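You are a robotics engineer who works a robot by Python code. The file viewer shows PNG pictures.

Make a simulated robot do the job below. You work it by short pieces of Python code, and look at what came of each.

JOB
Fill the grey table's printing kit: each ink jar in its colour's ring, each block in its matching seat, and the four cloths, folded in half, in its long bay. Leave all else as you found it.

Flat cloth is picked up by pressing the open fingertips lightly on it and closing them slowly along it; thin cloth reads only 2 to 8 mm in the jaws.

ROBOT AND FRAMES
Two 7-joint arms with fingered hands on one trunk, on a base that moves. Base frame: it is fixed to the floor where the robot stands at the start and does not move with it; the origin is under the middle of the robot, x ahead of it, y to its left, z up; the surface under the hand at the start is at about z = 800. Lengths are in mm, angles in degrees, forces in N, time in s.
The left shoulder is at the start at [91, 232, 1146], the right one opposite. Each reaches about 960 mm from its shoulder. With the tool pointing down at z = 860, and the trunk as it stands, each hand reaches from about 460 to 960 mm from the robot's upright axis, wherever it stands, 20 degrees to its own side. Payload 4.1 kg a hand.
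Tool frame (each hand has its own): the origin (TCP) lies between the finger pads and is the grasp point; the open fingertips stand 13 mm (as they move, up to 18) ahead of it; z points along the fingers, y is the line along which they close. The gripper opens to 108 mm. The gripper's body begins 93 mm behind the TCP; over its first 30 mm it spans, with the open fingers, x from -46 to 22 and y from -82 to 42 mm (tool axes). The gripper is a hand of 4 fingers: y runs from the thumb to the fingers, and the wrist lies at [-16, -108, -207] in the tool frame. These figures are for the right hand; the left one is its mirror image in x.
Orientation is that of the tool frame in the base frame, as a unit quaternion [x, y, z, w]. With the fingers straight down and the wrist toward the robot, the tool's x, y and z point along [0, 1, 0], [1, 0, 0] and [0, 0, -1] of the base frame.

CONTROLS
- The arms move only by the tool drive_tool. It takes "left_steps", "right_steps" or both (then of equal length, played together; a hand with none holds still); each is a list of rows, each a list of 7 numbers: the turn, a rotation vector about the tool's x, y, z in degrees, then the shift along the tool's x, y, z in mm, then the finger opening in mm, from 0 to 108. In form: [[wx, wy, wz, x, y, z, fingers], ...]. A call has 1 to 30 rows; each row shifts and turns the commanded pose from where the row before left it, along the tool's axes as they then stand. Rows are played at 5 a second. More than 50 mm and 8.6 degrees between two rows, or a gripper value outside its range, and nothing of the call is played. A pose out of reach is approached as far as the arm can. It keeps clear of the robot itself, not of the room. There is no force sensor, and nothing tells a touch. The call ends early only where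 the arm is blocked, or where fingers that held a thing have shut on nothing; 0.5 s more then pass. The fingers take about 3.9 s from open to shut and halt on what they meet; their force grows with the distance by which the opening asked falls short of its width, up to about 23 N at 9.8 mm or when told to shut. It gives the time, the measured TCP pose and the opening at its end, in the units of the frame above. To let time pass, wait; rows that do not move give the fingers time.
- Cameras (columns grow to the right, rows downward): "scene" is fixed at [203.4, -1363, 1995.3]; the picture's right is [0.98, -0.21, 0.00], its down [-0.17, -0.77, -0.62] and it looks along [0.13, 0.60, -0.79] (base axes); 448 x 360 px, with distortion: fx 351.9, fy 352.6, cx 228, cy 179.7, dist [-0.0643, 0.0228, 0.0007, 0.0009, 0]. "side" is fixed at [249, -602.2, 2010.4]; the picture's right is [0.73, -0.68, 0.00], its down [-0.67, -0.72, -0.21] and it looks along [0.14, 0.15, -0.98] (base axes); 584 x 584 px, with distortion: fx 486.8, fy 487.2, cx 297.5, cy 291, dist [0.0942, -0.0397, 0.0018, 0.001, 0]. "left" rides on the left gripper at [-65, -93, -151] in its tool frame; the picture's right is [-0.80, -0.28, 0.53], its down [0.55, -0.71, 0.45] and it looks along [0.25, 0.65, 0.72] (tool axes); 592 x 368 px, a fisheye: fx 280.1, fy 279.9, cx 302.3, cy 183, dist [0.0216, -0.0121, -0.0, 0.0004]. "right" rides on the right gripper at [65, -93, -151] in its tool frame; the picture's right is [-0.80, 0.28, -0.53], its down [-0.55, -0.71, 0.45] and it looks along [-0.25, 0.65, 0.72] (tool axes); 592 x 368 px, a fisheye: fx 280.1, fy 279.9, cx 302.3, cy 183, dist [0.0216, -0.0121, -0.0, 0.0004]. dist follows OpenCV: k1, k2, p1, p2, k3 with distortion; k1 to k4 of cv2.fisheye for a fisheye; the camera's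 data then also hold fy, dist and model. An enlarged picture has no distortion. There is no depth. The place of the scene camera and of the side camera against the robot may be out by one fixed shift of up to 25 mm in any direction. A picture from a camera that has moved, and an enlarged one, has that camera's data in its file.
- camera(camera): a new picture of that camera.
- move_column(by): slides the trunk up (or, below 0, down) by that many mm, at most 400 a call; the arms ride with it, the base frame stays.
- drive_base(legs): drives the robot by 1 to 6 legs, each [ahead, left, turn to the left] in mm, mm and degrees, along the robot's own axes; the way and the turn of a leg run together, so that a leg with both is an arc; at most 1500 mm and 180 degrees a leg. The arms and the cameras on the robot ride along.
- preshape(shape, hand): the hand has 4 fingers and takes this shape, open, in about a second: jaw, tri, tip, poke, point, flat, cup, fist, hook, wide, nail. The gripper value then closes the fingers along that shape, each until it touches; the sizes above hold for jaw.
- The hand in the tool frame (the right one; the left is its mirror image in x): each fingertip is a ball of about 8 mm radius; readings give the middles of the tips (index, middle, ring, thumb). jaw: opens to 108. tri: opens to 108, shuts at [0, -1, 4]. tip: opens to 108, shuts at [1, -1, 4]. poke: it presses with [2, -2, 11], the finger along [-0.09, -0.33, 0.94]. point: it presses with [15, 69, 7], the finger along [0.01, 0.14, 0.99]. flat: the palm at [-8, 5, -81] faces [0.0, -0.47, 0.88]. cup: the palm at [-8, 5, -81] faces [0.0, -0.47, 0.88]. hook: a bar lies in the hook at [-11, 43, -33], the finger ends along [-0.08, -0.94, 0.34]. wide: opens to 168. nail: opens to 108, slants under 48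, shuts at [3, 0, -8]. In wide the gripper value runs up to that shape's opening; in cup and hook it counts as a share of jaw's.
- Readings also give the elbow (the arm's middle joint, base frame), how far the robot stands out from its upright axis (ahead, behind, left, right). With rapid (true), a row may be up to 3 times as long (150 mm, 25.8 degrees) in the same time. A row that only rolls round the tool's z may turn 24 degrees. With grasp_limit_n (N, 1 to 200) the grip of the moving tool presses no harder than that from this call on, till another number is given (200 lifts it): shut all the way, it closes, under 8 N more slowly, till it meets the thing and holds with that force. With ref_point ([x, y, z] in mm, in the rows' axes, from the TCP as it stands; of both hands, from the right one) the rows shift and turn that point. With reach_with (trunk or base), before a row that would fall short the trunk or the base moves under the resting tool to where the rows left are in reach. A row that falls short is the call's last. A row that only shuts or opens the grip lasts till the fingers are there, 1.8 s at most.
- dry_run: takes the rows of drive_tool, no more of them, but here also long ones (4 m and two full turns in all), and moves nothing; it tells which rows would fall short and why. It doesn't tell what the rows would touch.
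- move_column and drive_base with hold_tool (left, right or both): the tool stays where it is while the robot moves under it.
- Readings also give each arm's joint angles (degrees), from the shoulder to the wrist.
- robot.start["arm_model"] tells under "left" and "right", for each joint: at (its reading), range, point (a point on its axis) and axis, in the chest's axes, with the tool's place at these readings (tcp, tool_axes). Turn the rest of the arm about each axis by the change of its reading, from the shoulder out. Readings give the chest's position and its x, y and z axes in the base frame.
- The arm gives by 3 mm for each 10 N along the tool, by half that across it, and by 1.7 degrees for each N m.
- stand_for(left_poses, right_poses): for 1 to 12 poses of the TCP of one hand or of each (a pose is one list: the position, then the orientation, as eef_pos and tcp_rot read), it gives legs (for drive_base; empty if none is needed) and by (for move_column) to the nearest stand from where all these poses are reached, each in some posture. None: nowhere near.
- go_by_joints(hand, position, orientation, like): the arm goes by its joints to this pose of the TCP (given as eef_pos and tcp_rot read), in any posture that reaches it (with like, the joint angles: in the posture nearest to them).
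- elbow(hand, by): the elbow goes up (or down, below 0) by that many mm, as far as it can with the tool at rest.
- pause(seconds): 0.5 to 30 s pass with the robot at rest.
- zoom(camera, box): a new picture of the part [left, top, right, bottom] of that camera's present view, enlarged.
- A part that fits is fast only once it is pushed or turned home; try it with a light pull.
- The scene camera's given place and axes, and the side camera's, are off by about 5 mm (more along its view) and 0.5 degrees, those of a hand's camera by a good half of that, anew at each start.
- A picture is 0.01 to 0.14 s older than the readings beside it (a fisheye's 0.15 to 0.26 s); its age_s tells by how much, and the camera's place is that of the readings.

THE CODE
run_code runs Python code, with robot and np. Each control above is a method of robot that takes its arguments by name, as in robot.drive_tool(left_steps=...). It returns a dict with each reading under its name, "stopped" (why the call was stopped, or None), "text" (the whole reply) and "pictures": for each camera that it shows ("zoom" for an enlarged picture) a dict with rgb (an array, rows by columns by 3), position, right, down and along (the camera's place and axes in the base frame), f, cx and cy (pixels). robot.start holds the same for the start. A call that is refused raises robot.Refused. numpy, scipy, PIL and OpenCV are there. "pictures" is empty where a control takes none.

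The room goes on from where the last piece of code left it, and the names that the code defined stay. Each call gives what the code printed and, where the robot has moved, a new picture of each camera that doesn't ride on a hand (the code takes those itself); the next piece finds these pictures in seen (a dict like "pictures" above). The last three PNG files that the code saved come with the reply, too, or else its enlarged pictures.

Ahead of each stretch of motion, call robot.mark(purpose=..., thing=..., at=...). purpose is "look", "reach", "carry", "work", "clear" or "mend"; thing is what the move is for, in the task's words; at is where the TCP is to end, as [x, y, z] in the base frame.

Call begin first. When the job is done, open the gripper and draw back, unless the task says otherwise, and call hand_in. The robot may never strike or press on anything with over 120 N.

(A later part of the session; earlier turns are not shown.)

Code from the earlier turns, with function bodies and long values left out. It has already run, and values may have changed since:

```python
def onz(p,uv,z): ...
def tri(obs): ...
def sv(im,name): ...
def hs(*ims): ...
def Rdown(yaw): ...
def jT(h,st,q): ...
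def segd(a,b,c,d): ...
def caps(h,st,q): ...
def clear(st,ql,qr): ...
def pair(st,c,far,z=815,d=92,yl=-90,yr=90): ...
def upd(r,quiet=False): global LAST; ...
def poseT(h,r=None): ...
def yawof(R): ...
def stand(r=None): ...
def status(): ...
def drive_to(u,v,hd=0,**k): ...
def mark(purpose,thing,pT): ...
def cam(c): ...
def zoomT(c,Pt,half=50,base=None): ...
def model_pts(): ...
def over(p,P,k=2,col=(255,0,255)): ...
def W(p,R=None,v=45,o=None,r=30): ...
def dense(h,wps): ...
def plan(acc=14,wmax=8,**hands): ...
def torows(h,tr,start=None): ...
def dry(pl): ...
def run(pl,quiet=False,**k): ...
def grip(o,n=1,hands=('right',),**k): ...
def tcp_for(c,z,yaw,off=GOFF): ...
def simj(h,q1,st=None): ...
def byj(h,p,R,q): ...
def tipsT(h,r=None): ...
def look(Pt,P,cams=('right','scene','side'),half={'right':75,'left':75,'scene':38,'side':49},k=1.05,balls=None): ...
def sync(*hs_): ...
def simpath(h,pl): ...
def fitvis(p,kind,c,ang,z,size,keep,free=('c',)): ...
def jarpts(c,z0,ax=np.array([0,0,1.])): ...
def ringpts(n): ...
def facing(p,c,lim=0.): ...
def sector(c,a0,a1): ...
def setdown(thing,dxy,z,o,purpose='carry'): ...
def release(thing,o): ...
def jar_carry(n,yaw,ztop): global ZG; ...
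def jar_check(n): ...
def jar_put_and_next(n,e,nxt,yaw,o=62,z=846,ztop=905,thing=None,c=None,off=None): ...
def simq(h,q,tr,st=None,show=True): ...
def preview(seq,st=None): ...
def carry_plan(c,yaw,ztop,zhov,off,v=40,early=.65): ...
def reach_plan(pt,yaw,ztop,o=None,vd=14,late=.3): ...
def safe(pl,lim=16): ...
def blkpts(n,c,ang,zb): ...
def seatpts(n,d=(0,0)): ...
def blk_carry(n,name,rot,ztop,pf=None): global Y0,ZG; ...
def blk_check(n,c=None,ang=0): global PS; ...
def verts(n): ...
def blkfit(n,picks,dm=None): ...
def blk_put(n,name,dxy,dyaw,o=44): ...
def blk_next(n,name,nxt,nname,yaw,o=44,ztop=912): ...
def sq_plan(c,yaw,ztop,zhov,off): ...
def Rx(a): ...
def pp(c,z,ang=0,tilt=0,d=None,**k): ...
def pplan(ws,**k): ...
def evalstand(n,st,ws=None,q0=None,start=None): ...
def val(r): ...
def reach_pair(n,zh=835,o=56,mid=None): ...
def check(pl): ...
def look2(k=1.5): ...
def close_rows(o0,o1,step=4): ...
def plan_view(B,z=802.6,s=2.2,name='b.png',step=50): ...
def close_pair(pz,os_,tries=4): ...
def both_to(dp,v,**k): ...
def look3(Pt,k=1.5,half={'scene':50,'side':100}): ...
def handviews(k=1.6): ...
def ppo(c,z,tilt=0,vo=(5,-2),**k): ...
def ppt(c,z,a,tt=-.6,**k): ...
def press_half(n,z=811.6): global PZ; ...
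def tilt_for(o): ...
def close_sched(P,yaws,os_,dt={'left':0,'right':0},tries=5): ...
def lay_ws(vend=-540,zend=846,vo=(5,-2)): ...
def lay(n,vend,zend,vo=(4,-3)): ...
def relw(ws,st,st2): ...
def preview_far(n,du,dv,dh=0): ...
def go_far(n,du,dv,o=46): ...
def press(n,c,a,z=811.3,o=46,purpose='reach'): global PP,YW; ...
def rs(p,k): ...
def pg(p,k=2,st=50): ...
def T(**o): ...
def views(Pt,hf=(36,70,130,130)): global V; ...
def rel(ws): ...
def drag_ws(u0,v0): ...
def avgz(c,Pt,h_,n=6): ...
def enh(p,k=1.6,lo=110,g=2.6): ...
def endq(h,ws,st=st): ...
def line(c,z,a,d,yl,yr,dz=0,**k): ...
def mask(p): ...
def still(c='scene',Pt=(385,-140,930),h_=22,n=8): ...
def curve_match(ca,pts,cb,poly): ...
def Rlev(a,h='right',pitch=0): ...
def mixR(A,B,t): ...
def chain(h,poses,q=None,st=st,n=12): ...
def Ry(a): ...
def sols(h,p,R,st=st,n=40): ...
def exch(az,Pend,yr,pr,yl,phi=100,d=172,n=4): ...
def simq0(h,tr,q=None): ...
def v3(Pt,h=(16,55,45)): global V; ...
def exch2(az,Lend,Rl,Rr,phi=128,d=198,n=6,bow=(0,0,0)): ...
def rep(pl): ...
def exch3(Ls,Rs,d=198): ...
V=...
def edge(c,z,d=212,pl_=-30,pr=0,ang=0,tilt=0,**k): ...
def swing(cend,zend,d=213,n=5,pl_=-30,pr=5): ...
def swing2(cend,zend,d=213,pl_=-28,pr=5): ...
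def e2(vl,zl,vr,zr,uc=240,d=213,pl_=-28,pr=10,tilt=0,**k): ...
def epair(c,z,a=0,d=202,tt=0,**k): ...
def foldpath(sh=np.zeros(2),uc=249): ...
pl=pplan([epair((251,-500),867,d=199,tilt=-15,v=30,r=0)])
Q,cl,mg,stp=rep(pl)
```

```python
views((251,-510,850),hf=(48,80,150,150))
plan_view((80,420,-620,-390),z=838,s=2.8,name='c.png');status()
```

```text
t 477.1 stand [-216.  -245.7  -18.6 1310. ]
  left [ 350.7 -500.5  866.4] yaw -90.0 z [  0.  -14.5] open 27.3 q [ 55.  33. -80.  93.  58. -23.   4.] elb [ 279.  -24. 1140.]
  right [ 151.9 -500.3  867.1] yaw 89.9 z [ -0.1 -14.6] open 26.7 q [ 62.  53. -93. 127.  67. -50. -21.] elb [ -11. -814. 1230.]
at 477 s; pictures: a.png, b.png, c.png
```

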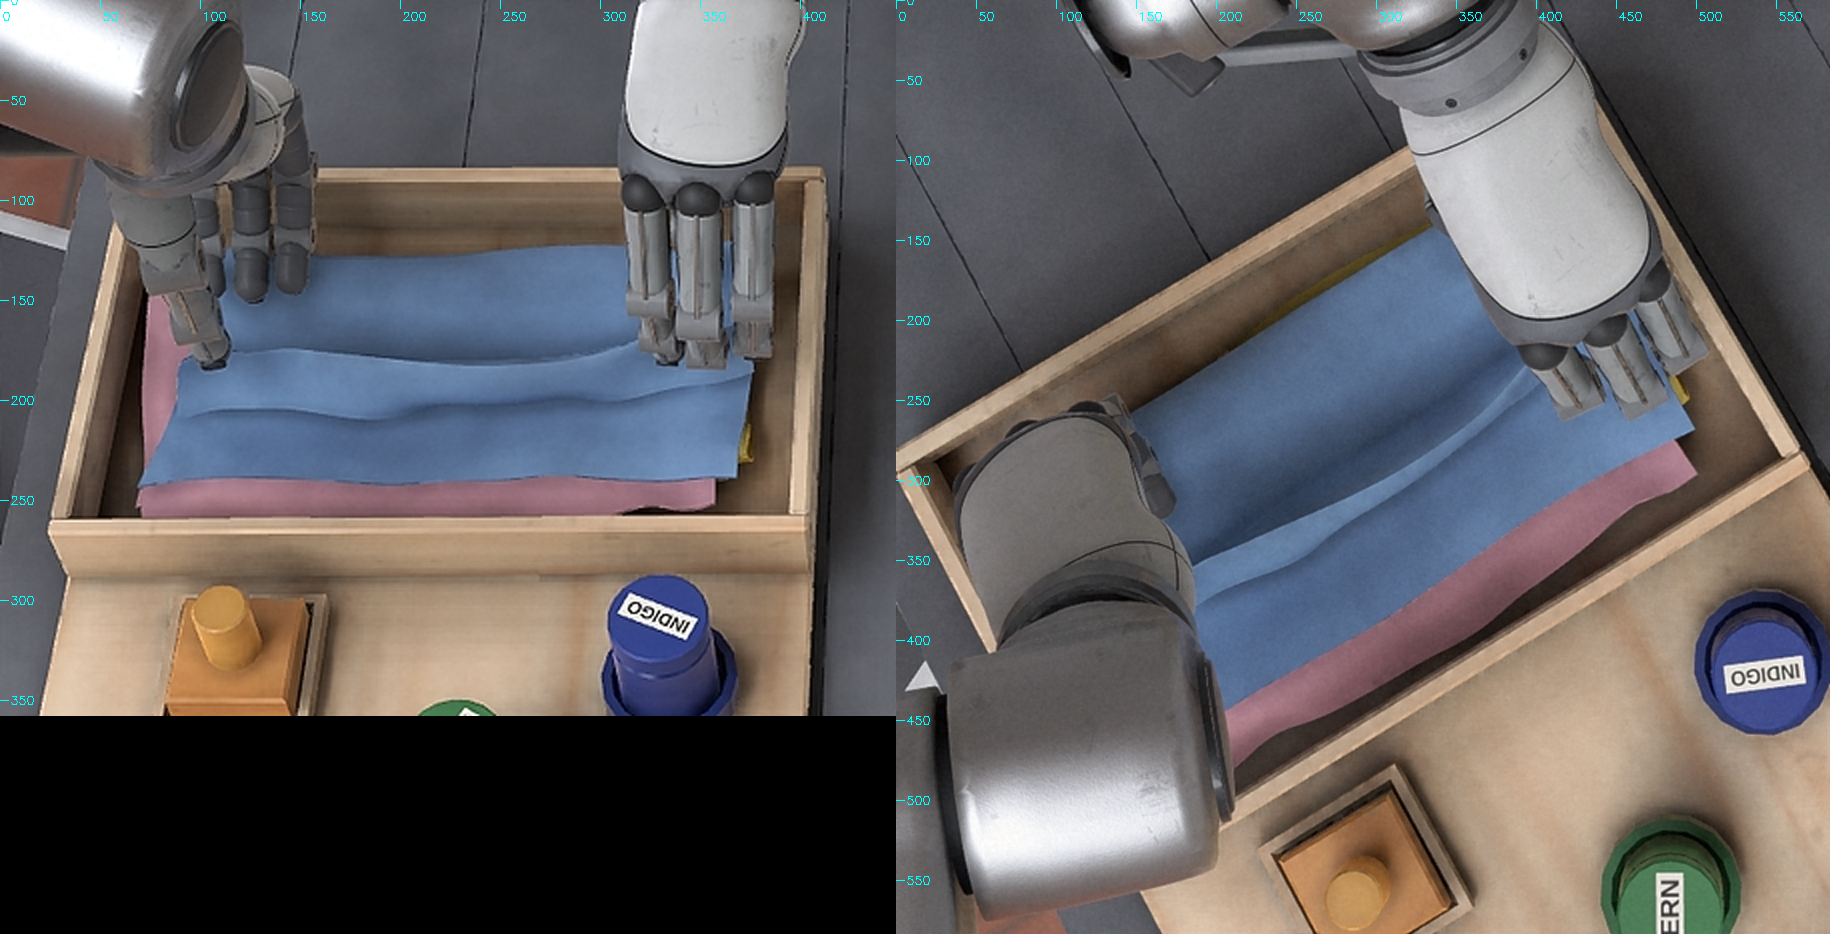

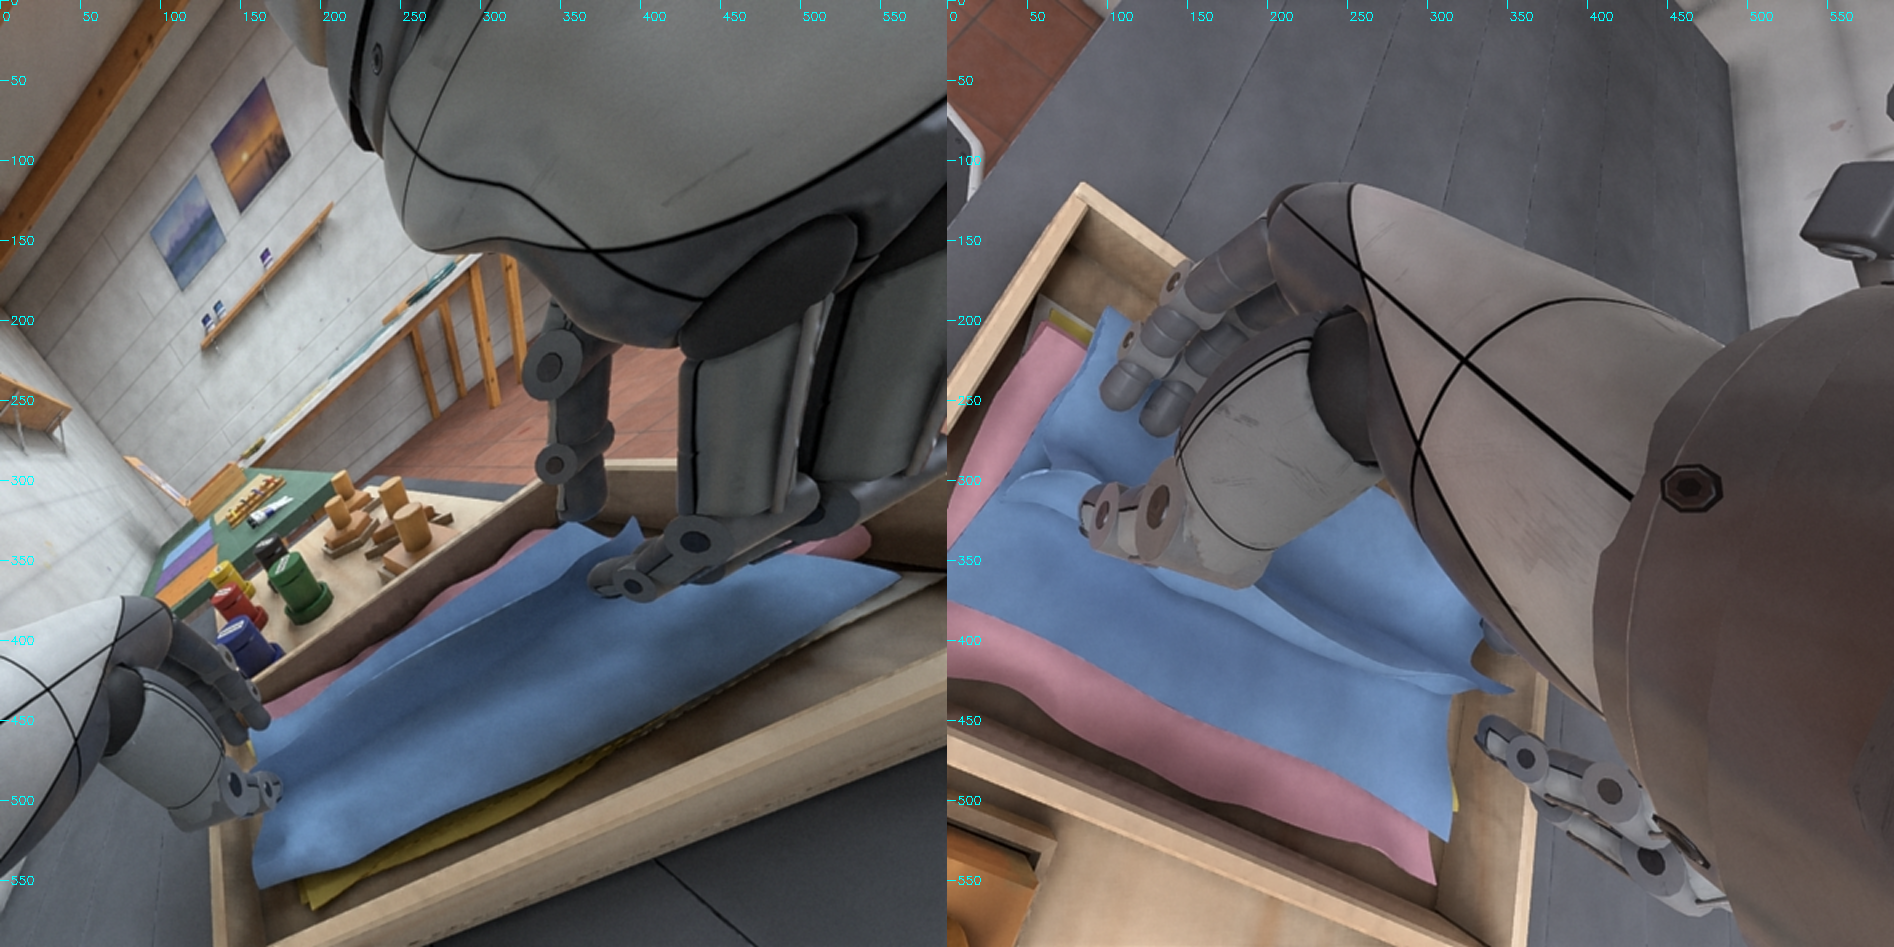

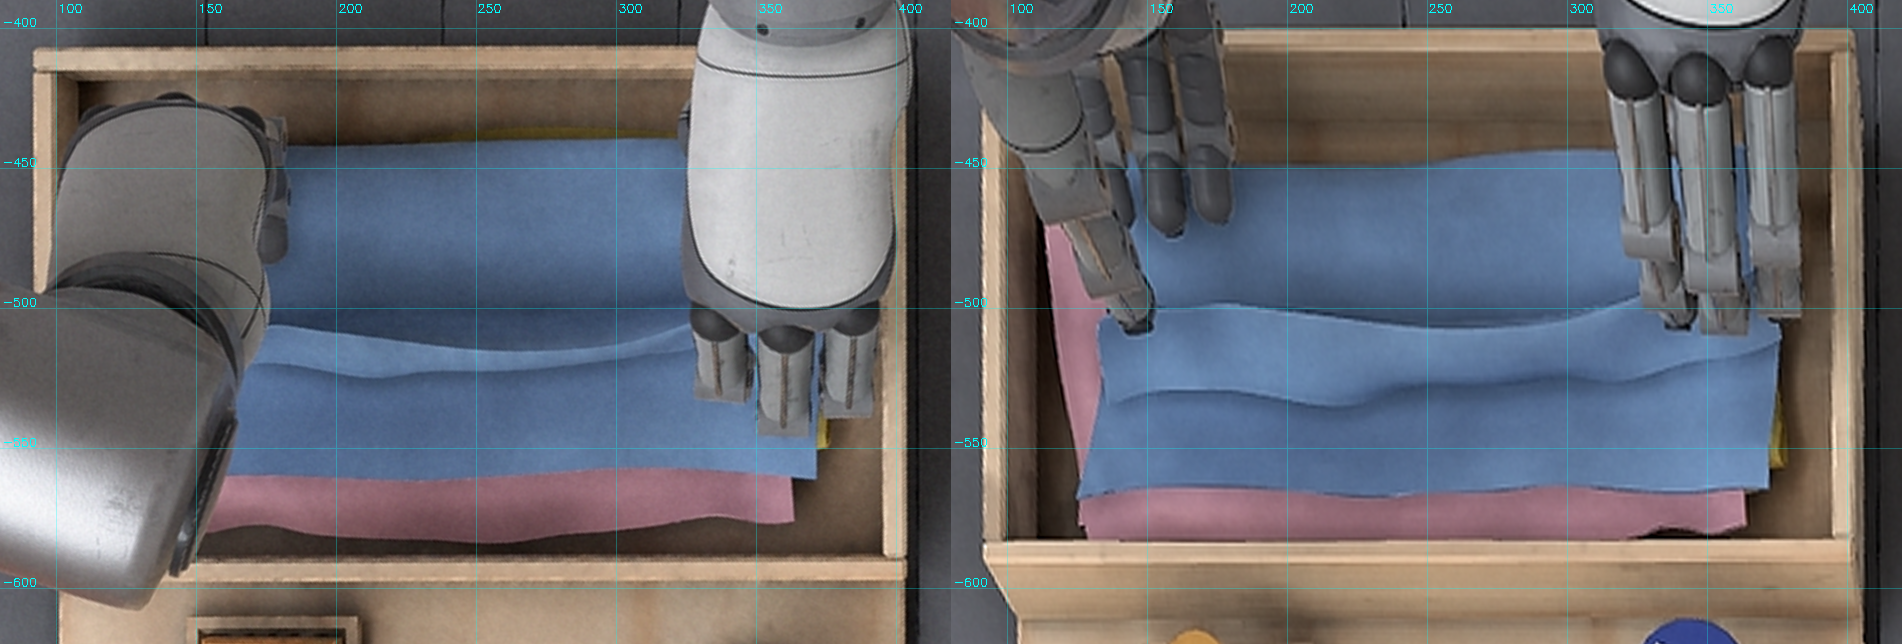

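```python
upd(robot.pause(seconds=5))
views((251,-510,850),hf=(48,80,150,150))
a=zoomT('right',(345,-508,845),40);b=zoomT('right',(145,-510,845),45);c=zoomT('scene',(340,-510,845),20);d=zoomT('scene',(160,-510,845),20)
sv(hs(pg(a,1.5),pg(b,1.5)),'b.png');sv(hs(pg(d,2),pg(c,2)),'c.png');print(tipsT('left'),tipsT('right'))
```

```text
t 482.1 stand [-216.  -245.7  -18.6 1310. ]
  left [ 350.6 -500.5  866.4] yaw -90.0 z [  0.  -14.5] open 27.3 q [ 55.  33. -80.  93.  58. -23.   4.] elb [ 279.  -24. 1140.]
  right [ 151.9 -500.3  867.1] yaw 89.9 z [ -0.1 -14.6] open 26.7 q [ 62.  53. -93. 127.  67. -50. -21.] elb [ -11. -814. 1230.]
[[ 340.6 -522.   867.7]
 [ 360.6 -521.3  867.9]
 [ 378.5 -521.4  871.8]
 [ 352.  -480.8  858.5]] [[ 143.9 -480.8  857.9]
 [ 162.1 -481.1  858. ]
 [ 179.1 -480.3  861. ]
 [ 153.  -521.2  869.2]]
at 482 s; pictures: scene, side, a.png, b.png, c.png
```

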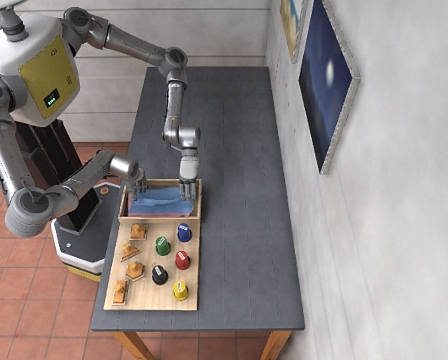

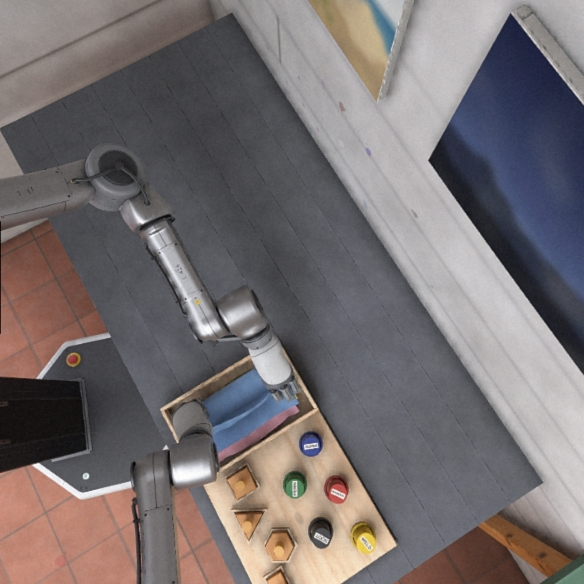

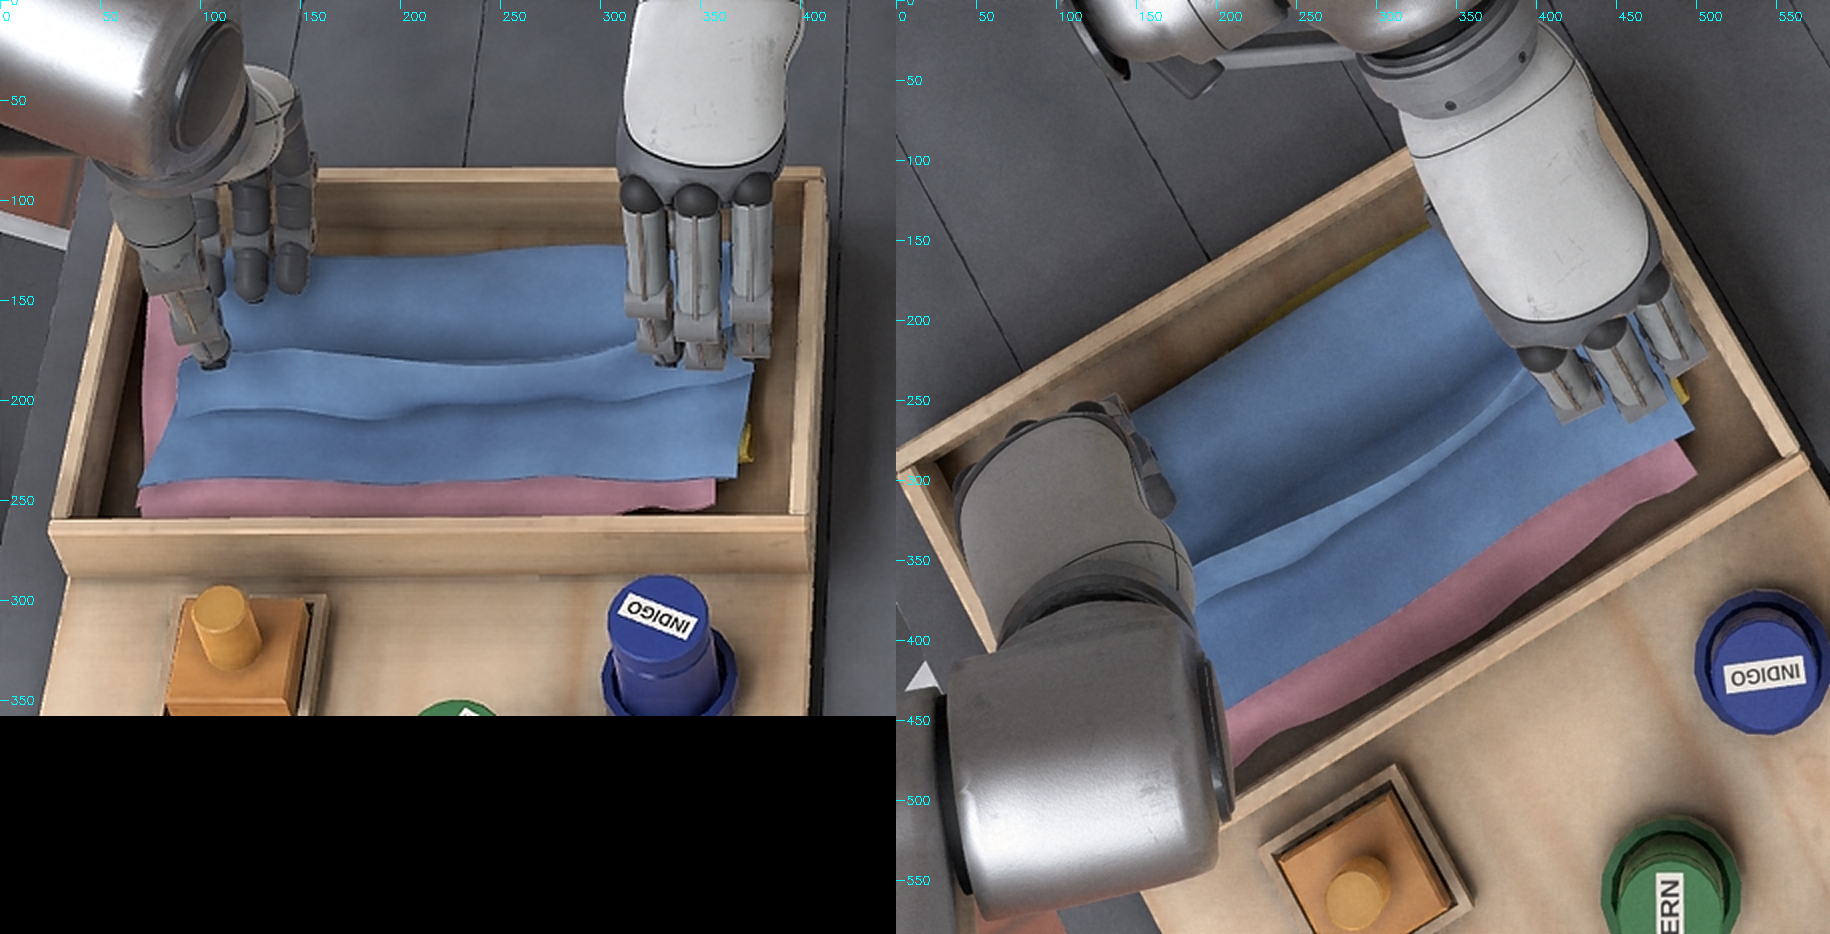

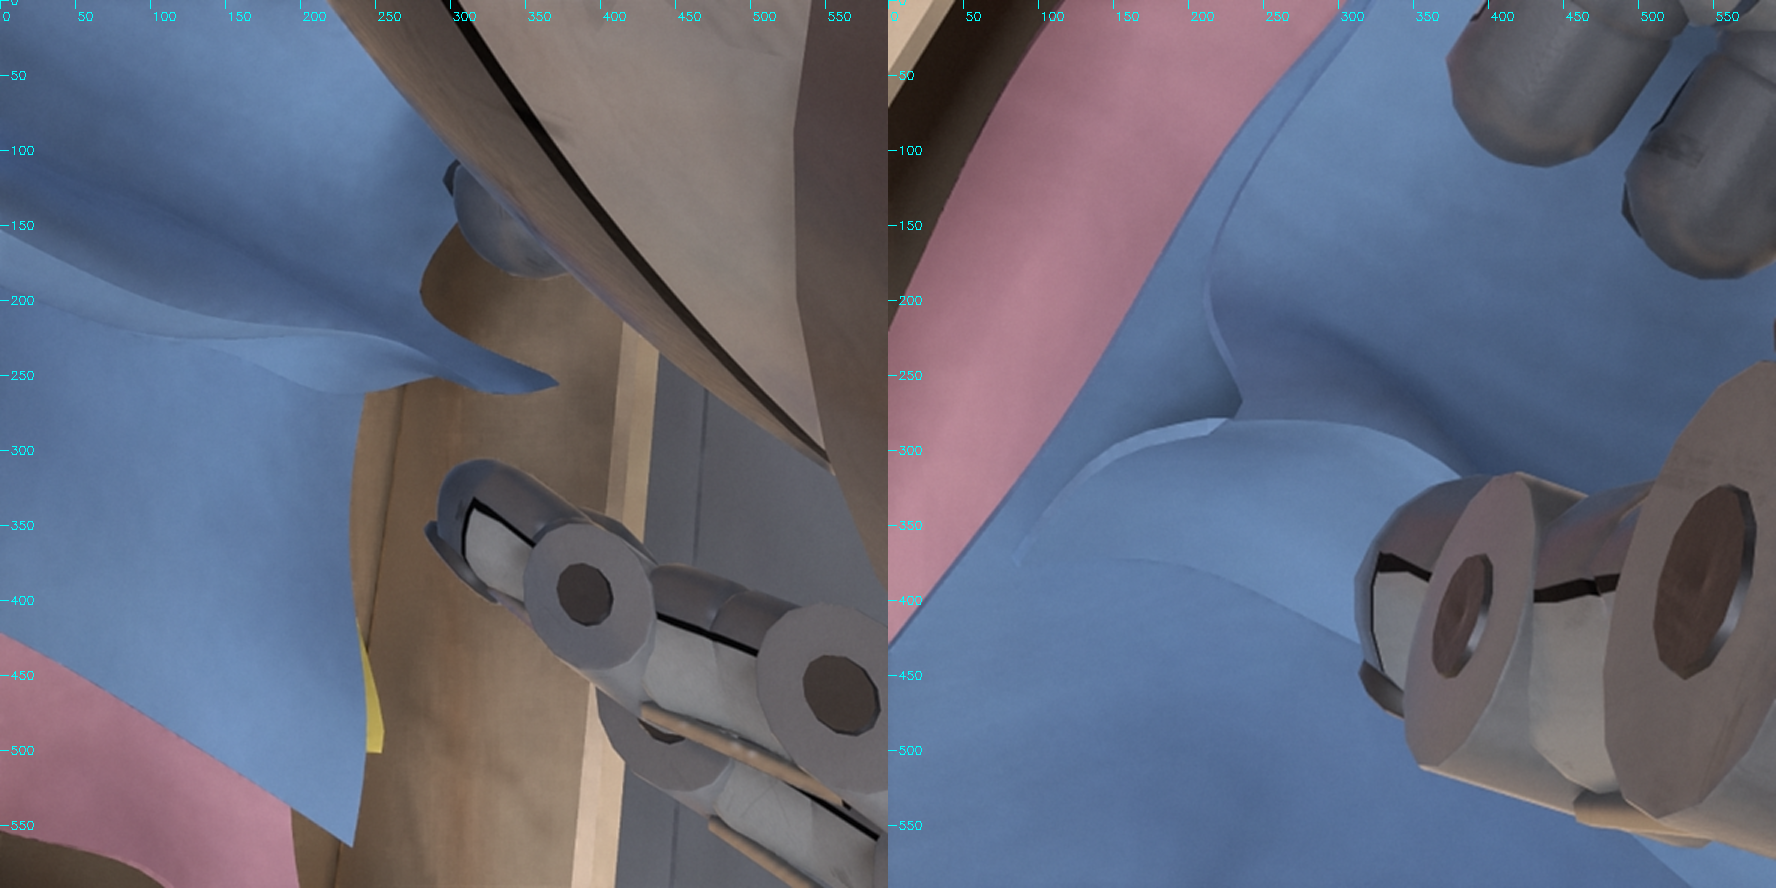

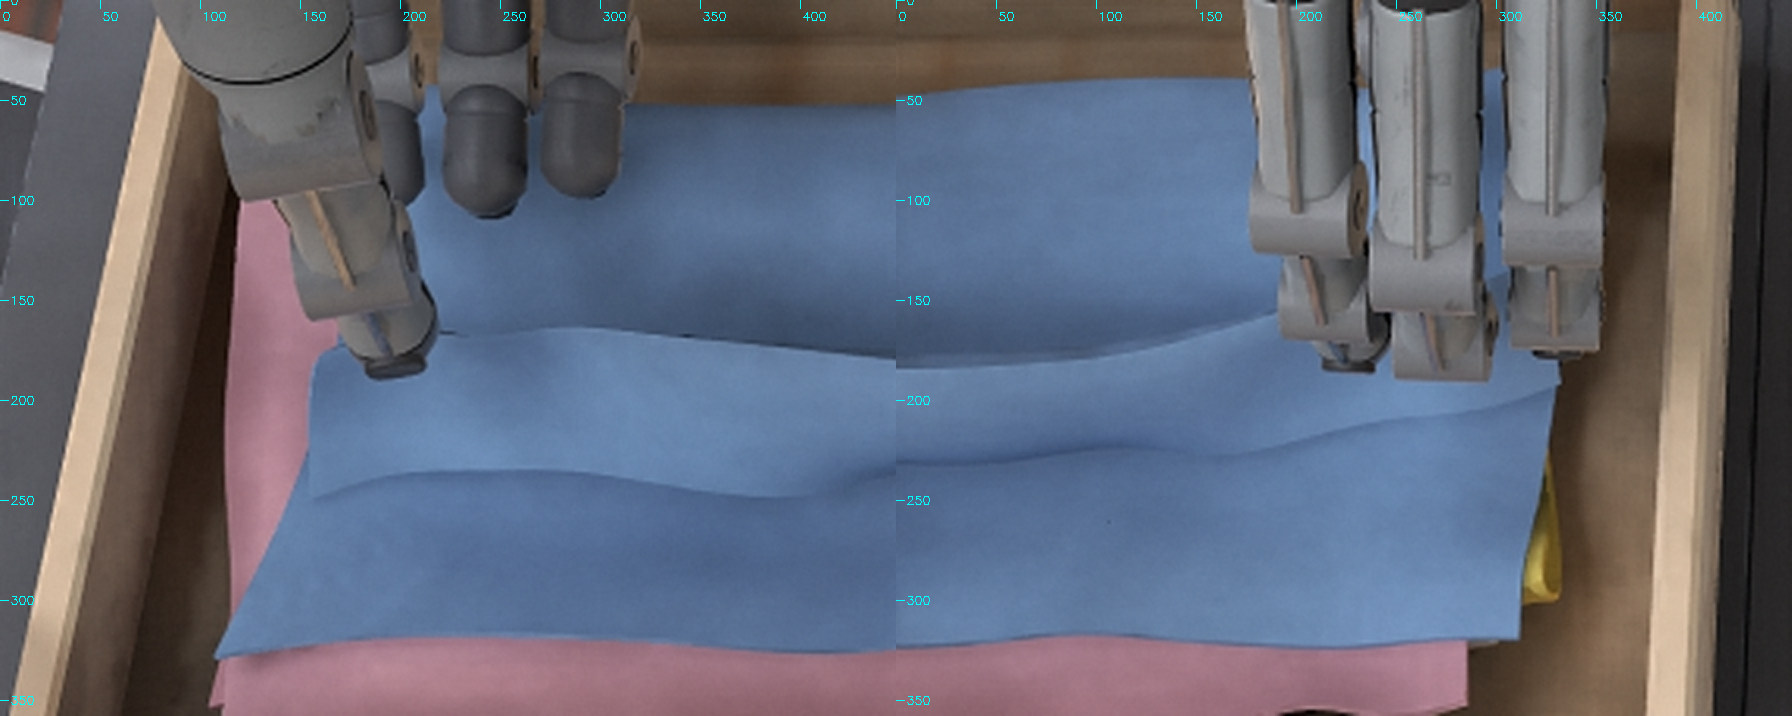

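```python
def T2(*o): return tri([(p,np.array([uv],float)) for p,uv in o])
print('near flap corner',T2((b,(85,376)),(d,(157,249))))
print('near ridge top',T2((b,(228,281)),(d,(165,174))))
print('far ridge tip',T2((a,(371,255)),(c,(331,190))))
print('far bottom corner',T2((a,(235,564)),(c,(311,319))))
# ridge top line: scene silhouette against side-camera shading line
sc=V['scene'];sd=V['side']
sv(hs(pg(zoomT('side',(250,-510,845),50),1.6),pg(zoomT('left',(250,-510,845),70),1.6)),'a.png')
for uv in [(135,174.5),(180,179),(225,182.5),(270,181),(305,175)]:
    print(uv,[onz(sc,np.array([uv],float),z)[0].round(1) for z in (845,855)])
for uv in [(200,347),(250,323),(300,298),(350,263),(385,234)]:
    print(uv,[onz(sd,np.array([uv],float),z)[0].round(1) for z in (845,855)])
for uv in [(200,376),(250,354),(300,312),(350,278),(395,240)]:
    print('edge',uv,[onz(sd,np.array([uv],float),z)[0].round(1) for z in (833,)])
```

```text
near flap corner (array([ 132.3, -528.5,  825.7]), array([1.5, 1.5]))
near ridge top (array([ 137.2, -513.7,  849.4]), array([2.4, 2.4]))
far ridge tip (array([ 378. , -503.2,  842.5]), array([9., 9.]))
far bottom corner (array([ 371.3, -562.3,  832.9]), array([0.8, 0.8]))
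(135, 174.5) [array([ 171.9, -503.9,  845. ]), array([ 174.7, -510.9,  855. ])]
(180, 179) [array([ 210.6, -508.7,  845. ]), array([ 213.1, -515.7,  855. ])]
(225, 182.5) [array([ 249. , -512.5,  845. ]), array([ 251.2, -519.4,  855. ])]
(270, 181) [array([ 286.9, -511. ,  845. ]), array([ 288.7, -518. ,  855. ])]
(305, 175) [array([ 316., -505.,  845.]), array([ 317.6, -511.9,  855. ])]
(200, 347) [array([ 187. , -507.4,  845. ]), array([ 188.6, -507.8,  855. ])]
(250, 323) [array([ 220.7, -510.7,  845. ]), array([ 222.1, -511. ,  855. ])]
(300, 298) [array([ 255. , -513.4,  845. ]), array([ 256.1, -513.6,  855. ])]
(350, 263) [array([ 292.5, -510.8,  845. ]), array([ 293.2, -511.1,  855. ])]
(385, 234) [array([ 320.3, -506.5,  845. ]), array([ 320.8, -506.9,  855. ])]
edge (200, 376) [array([ 176.5, -522.5,  833. ])]
edge (250, 354) [array([ 209.9, -526.8,  833. ])]
edge (300, 312) [array([ 249.5, -520.5,  833. ])]
edge (350, 278) [array([ 287. , -518.4,  833. ])]
edge (395, 240) [array([ 323.3, -512.6,  833. ])]
at 482 s; pictures: a.png
```

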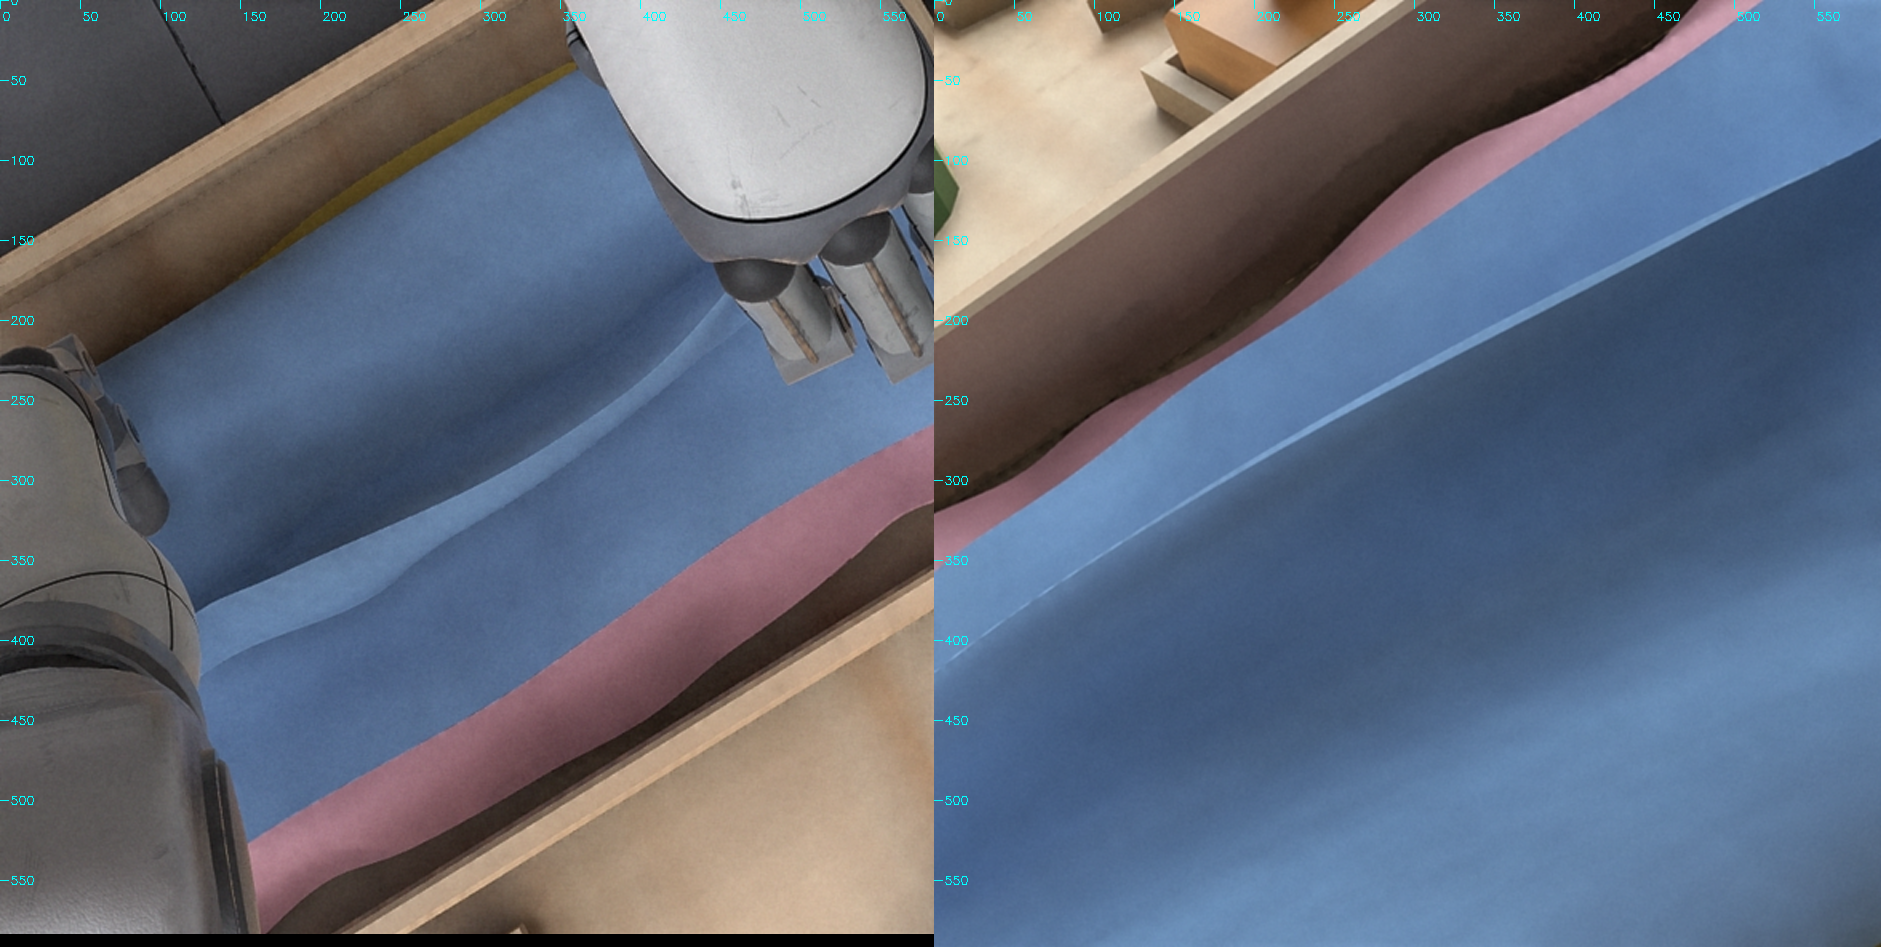

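```python
def duo(ul,vl,zl,ur,vr,zr,tl=0,tr=None,**k):
    tr=tl if tr is None else tr
    return W([ul,vl,zl],Rx(tl)@Rdown(-90),**k),W([ur,vr,zr],Rx(tr)@Rdown(90),**k)
mark('mend','blue cloth',(253,-507,848))
pl=pplan([duo(330,-505,866,176,-508,866,-4,v=25,r=8),duo(329,-505.5,848,177,-508.5,847.5,0,v=8,r=0)])
Q,cl,mg,stp=rep(pl);print(stp)
assert cl.min()>35 and mg>2.5 and stp<16
run(pl)
def closeups():
    global a,b,c,d
    pl_,pr_=poseT('left')[0],poseT('right')[0]
    a=zoomT('right',pl_+[0,-5,-8],45);b=zoomT('right',pr_+[-15,-5,-8],55);c=zoomT('scene',pl_+[5,-5,-8],20);d=zoomT('scene',pr_+[-5,-5,-8],20)
    sv(hs(pg(b,1.5),pg(a,1.5)),'b.png');sv(hs(pg(d,2),pg(c,2)),'a.png');print(tipsT('left'),tipsT('right'))
closeups()
plan_view((80,420,-620,-390),z=838,s=2.8,name='c.png')
```

```text
n 7 step [1. 1. 1. 1. 1. 4. 2.] min [ 55.  27. -83.  90.  56. -38.   4.] max [ 60.  33. -80.  93.  58. -23.  11.] err 0.3 end [ 60.  27. -83.  90.  57. -38.  10.]
  n 7 step [1. 1. 1. 2. 7. 4. 7.] min [ 59.  53. -93. 116.  67. -50. -49.] max [ 62.  56. -89. 127.  92. -38. -21.] err 0.3 end [ 59.  55. -89. 116.  92. -38. -49.]
  clear [ 63 203 335] margin [50, 17]
7.170191079349891
  left err [ 0.6 -0.9 -0.1] [0.  0.  0.1]
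  right err [ 0.3 -0.2 -0.2] [-0.1 -0.2  0.1]
t 483.9 stand [-216.  -245.7  -18.6 1309.5]
  left [ 329.6 -506.4  847.9] yaw -89.9 z [0. 0.] open 27.0 q [ 60.  27. -83.  91.  57. -38.  11.] elb [ 286.  -70. 1152.]
  right [ 177.3 -508.7  847.3] yaw 90.1 z [ 0.2 -0.1] open 26.7 q [ 59.  55. -90. 116.  92. -38. -48.] elb [ -26. -822. 1226.]
[[ 319.7 -527.6  843.7]
 [ 339.6 -526.9  844.1]
 [ 357.6 -527.9  847.8]
 [ 331.  -485.3  845.3]] [[ 169.2 -487.5  843.3]
 [ 187.4 -487.8  843.4]
 [ 204.4 -487.8  846.6]
 [ 178.5 -529.4  844. ]]
at 484 s; pictures: scene, side, b.png, a.png, c.png
```

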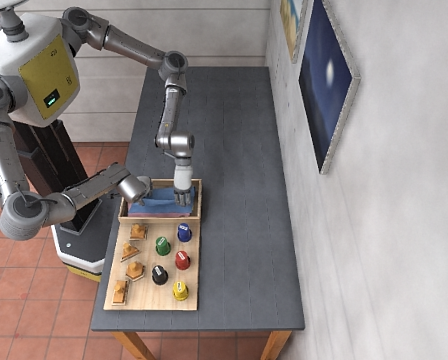

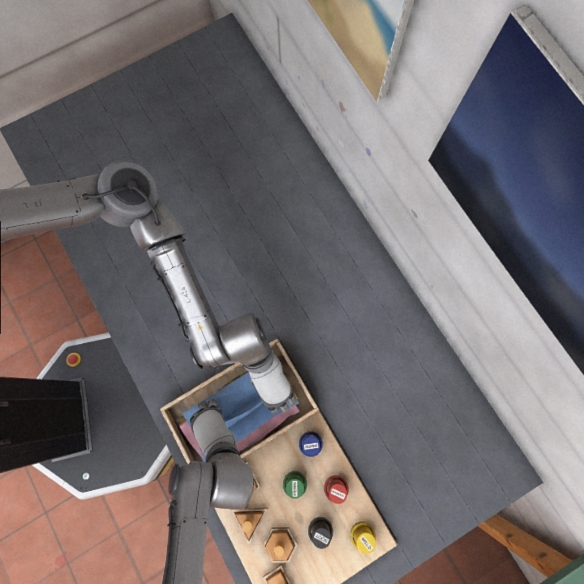

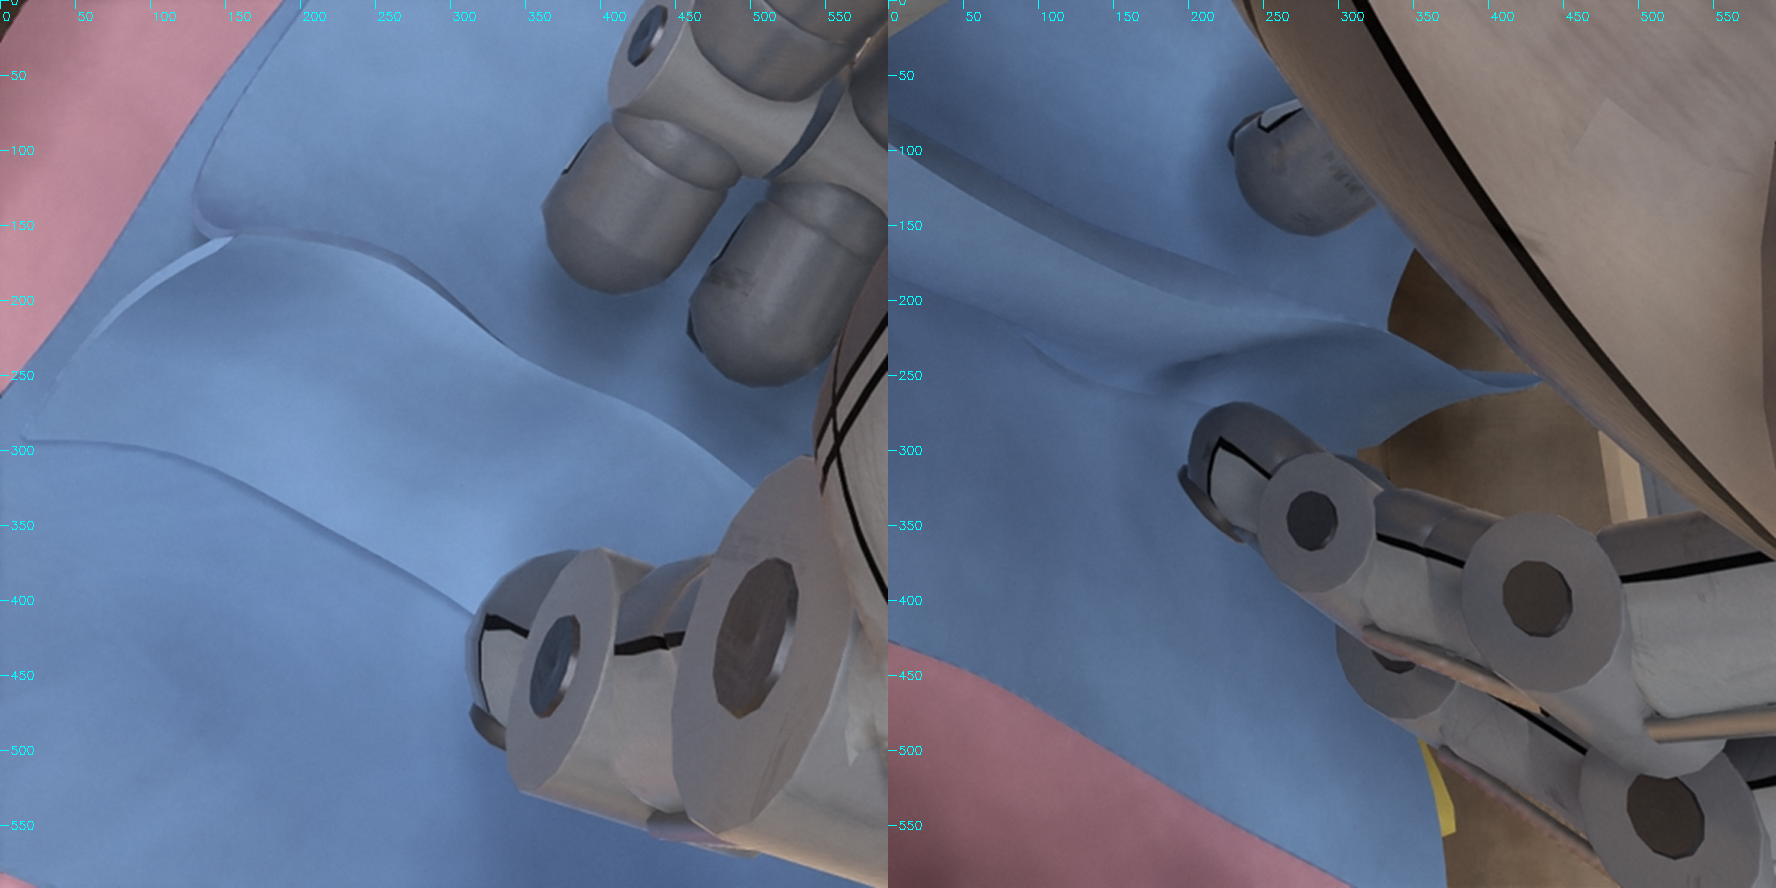

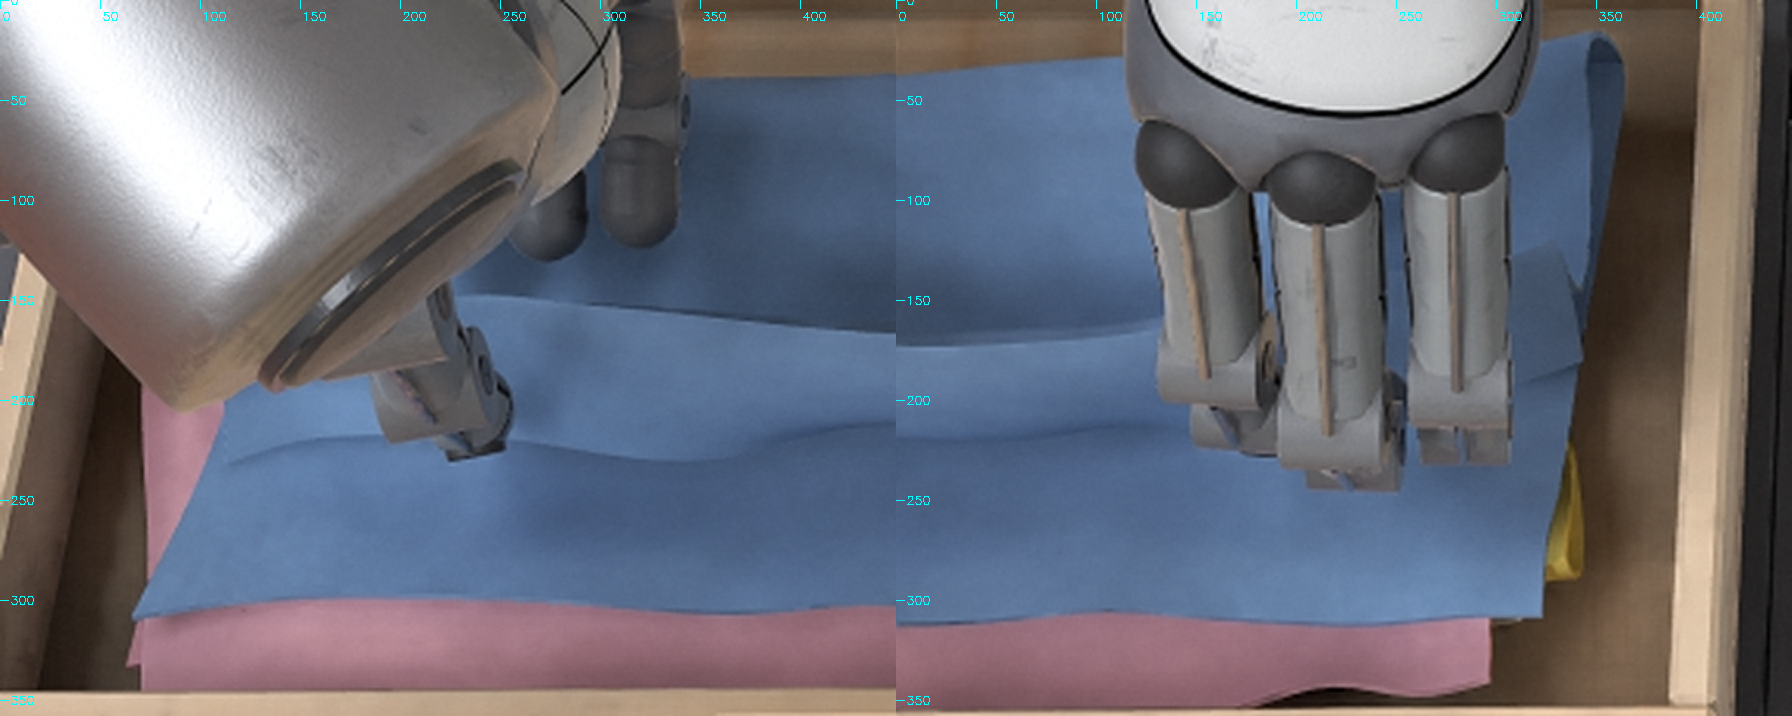

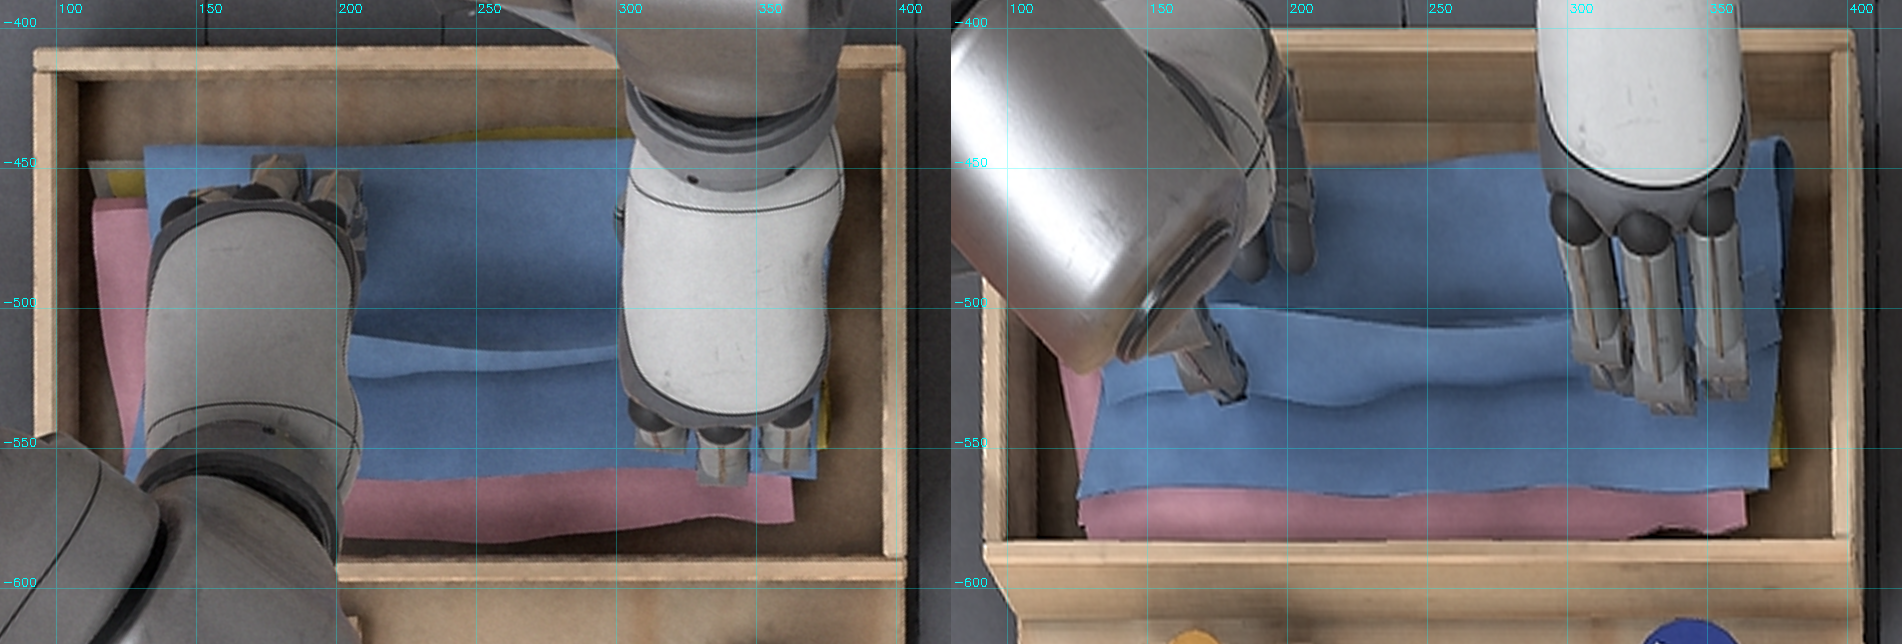

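```python
status()
print('far crest end',T2((a,(435,252)),(c,(331,122))))
print('near flap corner',T2((b,(15,292)),(d,(114,232))))
# crest near each hand: where the right camera's ray meets the scene camera's crest line
def cross(p1,uv,p2,line):
    best_=None
    L=np.array(line,float);s=np.linspace(0,len(L)-1,200);P=np.stack([np.interp(s,np.arange(len(L)),L[:,j]) for j in (0,1)],1)
    for q in P:
        X,res=T2((p1,uv),(p2,q))
        if best_ is None or res.sum()<best_[1]: best_=(X,res.sum())
    return best_
for uv in [(440,277),(500,325)]: print(uv,cross(b,uv,d,[(150,150),(230,147),(300,152),(380,160),(448,166)]))
for uv in [(5,100),(100,156),(200,200)]: print(uv,cross(a,uv,c,[(0,173),(60,172),(125,166),(200,150)]))
```

```text
t 483.9 stand [-216.  -245.7  -18.6 1309.5]
  left [ 329.6 -506.4  847.9] yaw -89.9 z [0. 0.] open 27.0 q [ 60.  27. -83.  91.  57. -38.  11.] elb [ 286.  -70. 1152.]
  right [ 177.3 -508.7  847.3] yaw 90.1 z [ 0.2 -0.1] open 26.7 q [ 59.  55. -90. 116.  92. -38. -48.] elb [ -26. -822. 1226.]
far crest end (array([ 372.5, -496.6,  852.3]), array([0.1, 0.1]))
near flap corner (array([ 131.8, -527.2,  823.1]), array([1.3, 1.3]))
(440, 277) (array([ 169.2, -518.8,  866. ]), np.float64(0.018173876852475478))
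(500, 325) (array([ 171.3, -529.3,  880.8]), np.float64(0.029407686926382695))
(5, 100) (array([ 256.9, -513.8,  844.7]), np.float64(1.9526636681927763))
(100, 156) (array([ 263. , -523.9,  861. ]), np.float64(0.010589062723954894))
(200, 200) (array([ 296.7, -516.8,  854. ]), np.float64(0.013034615777114924))
at 484 s; pictures: none, as the robot has not moved
```

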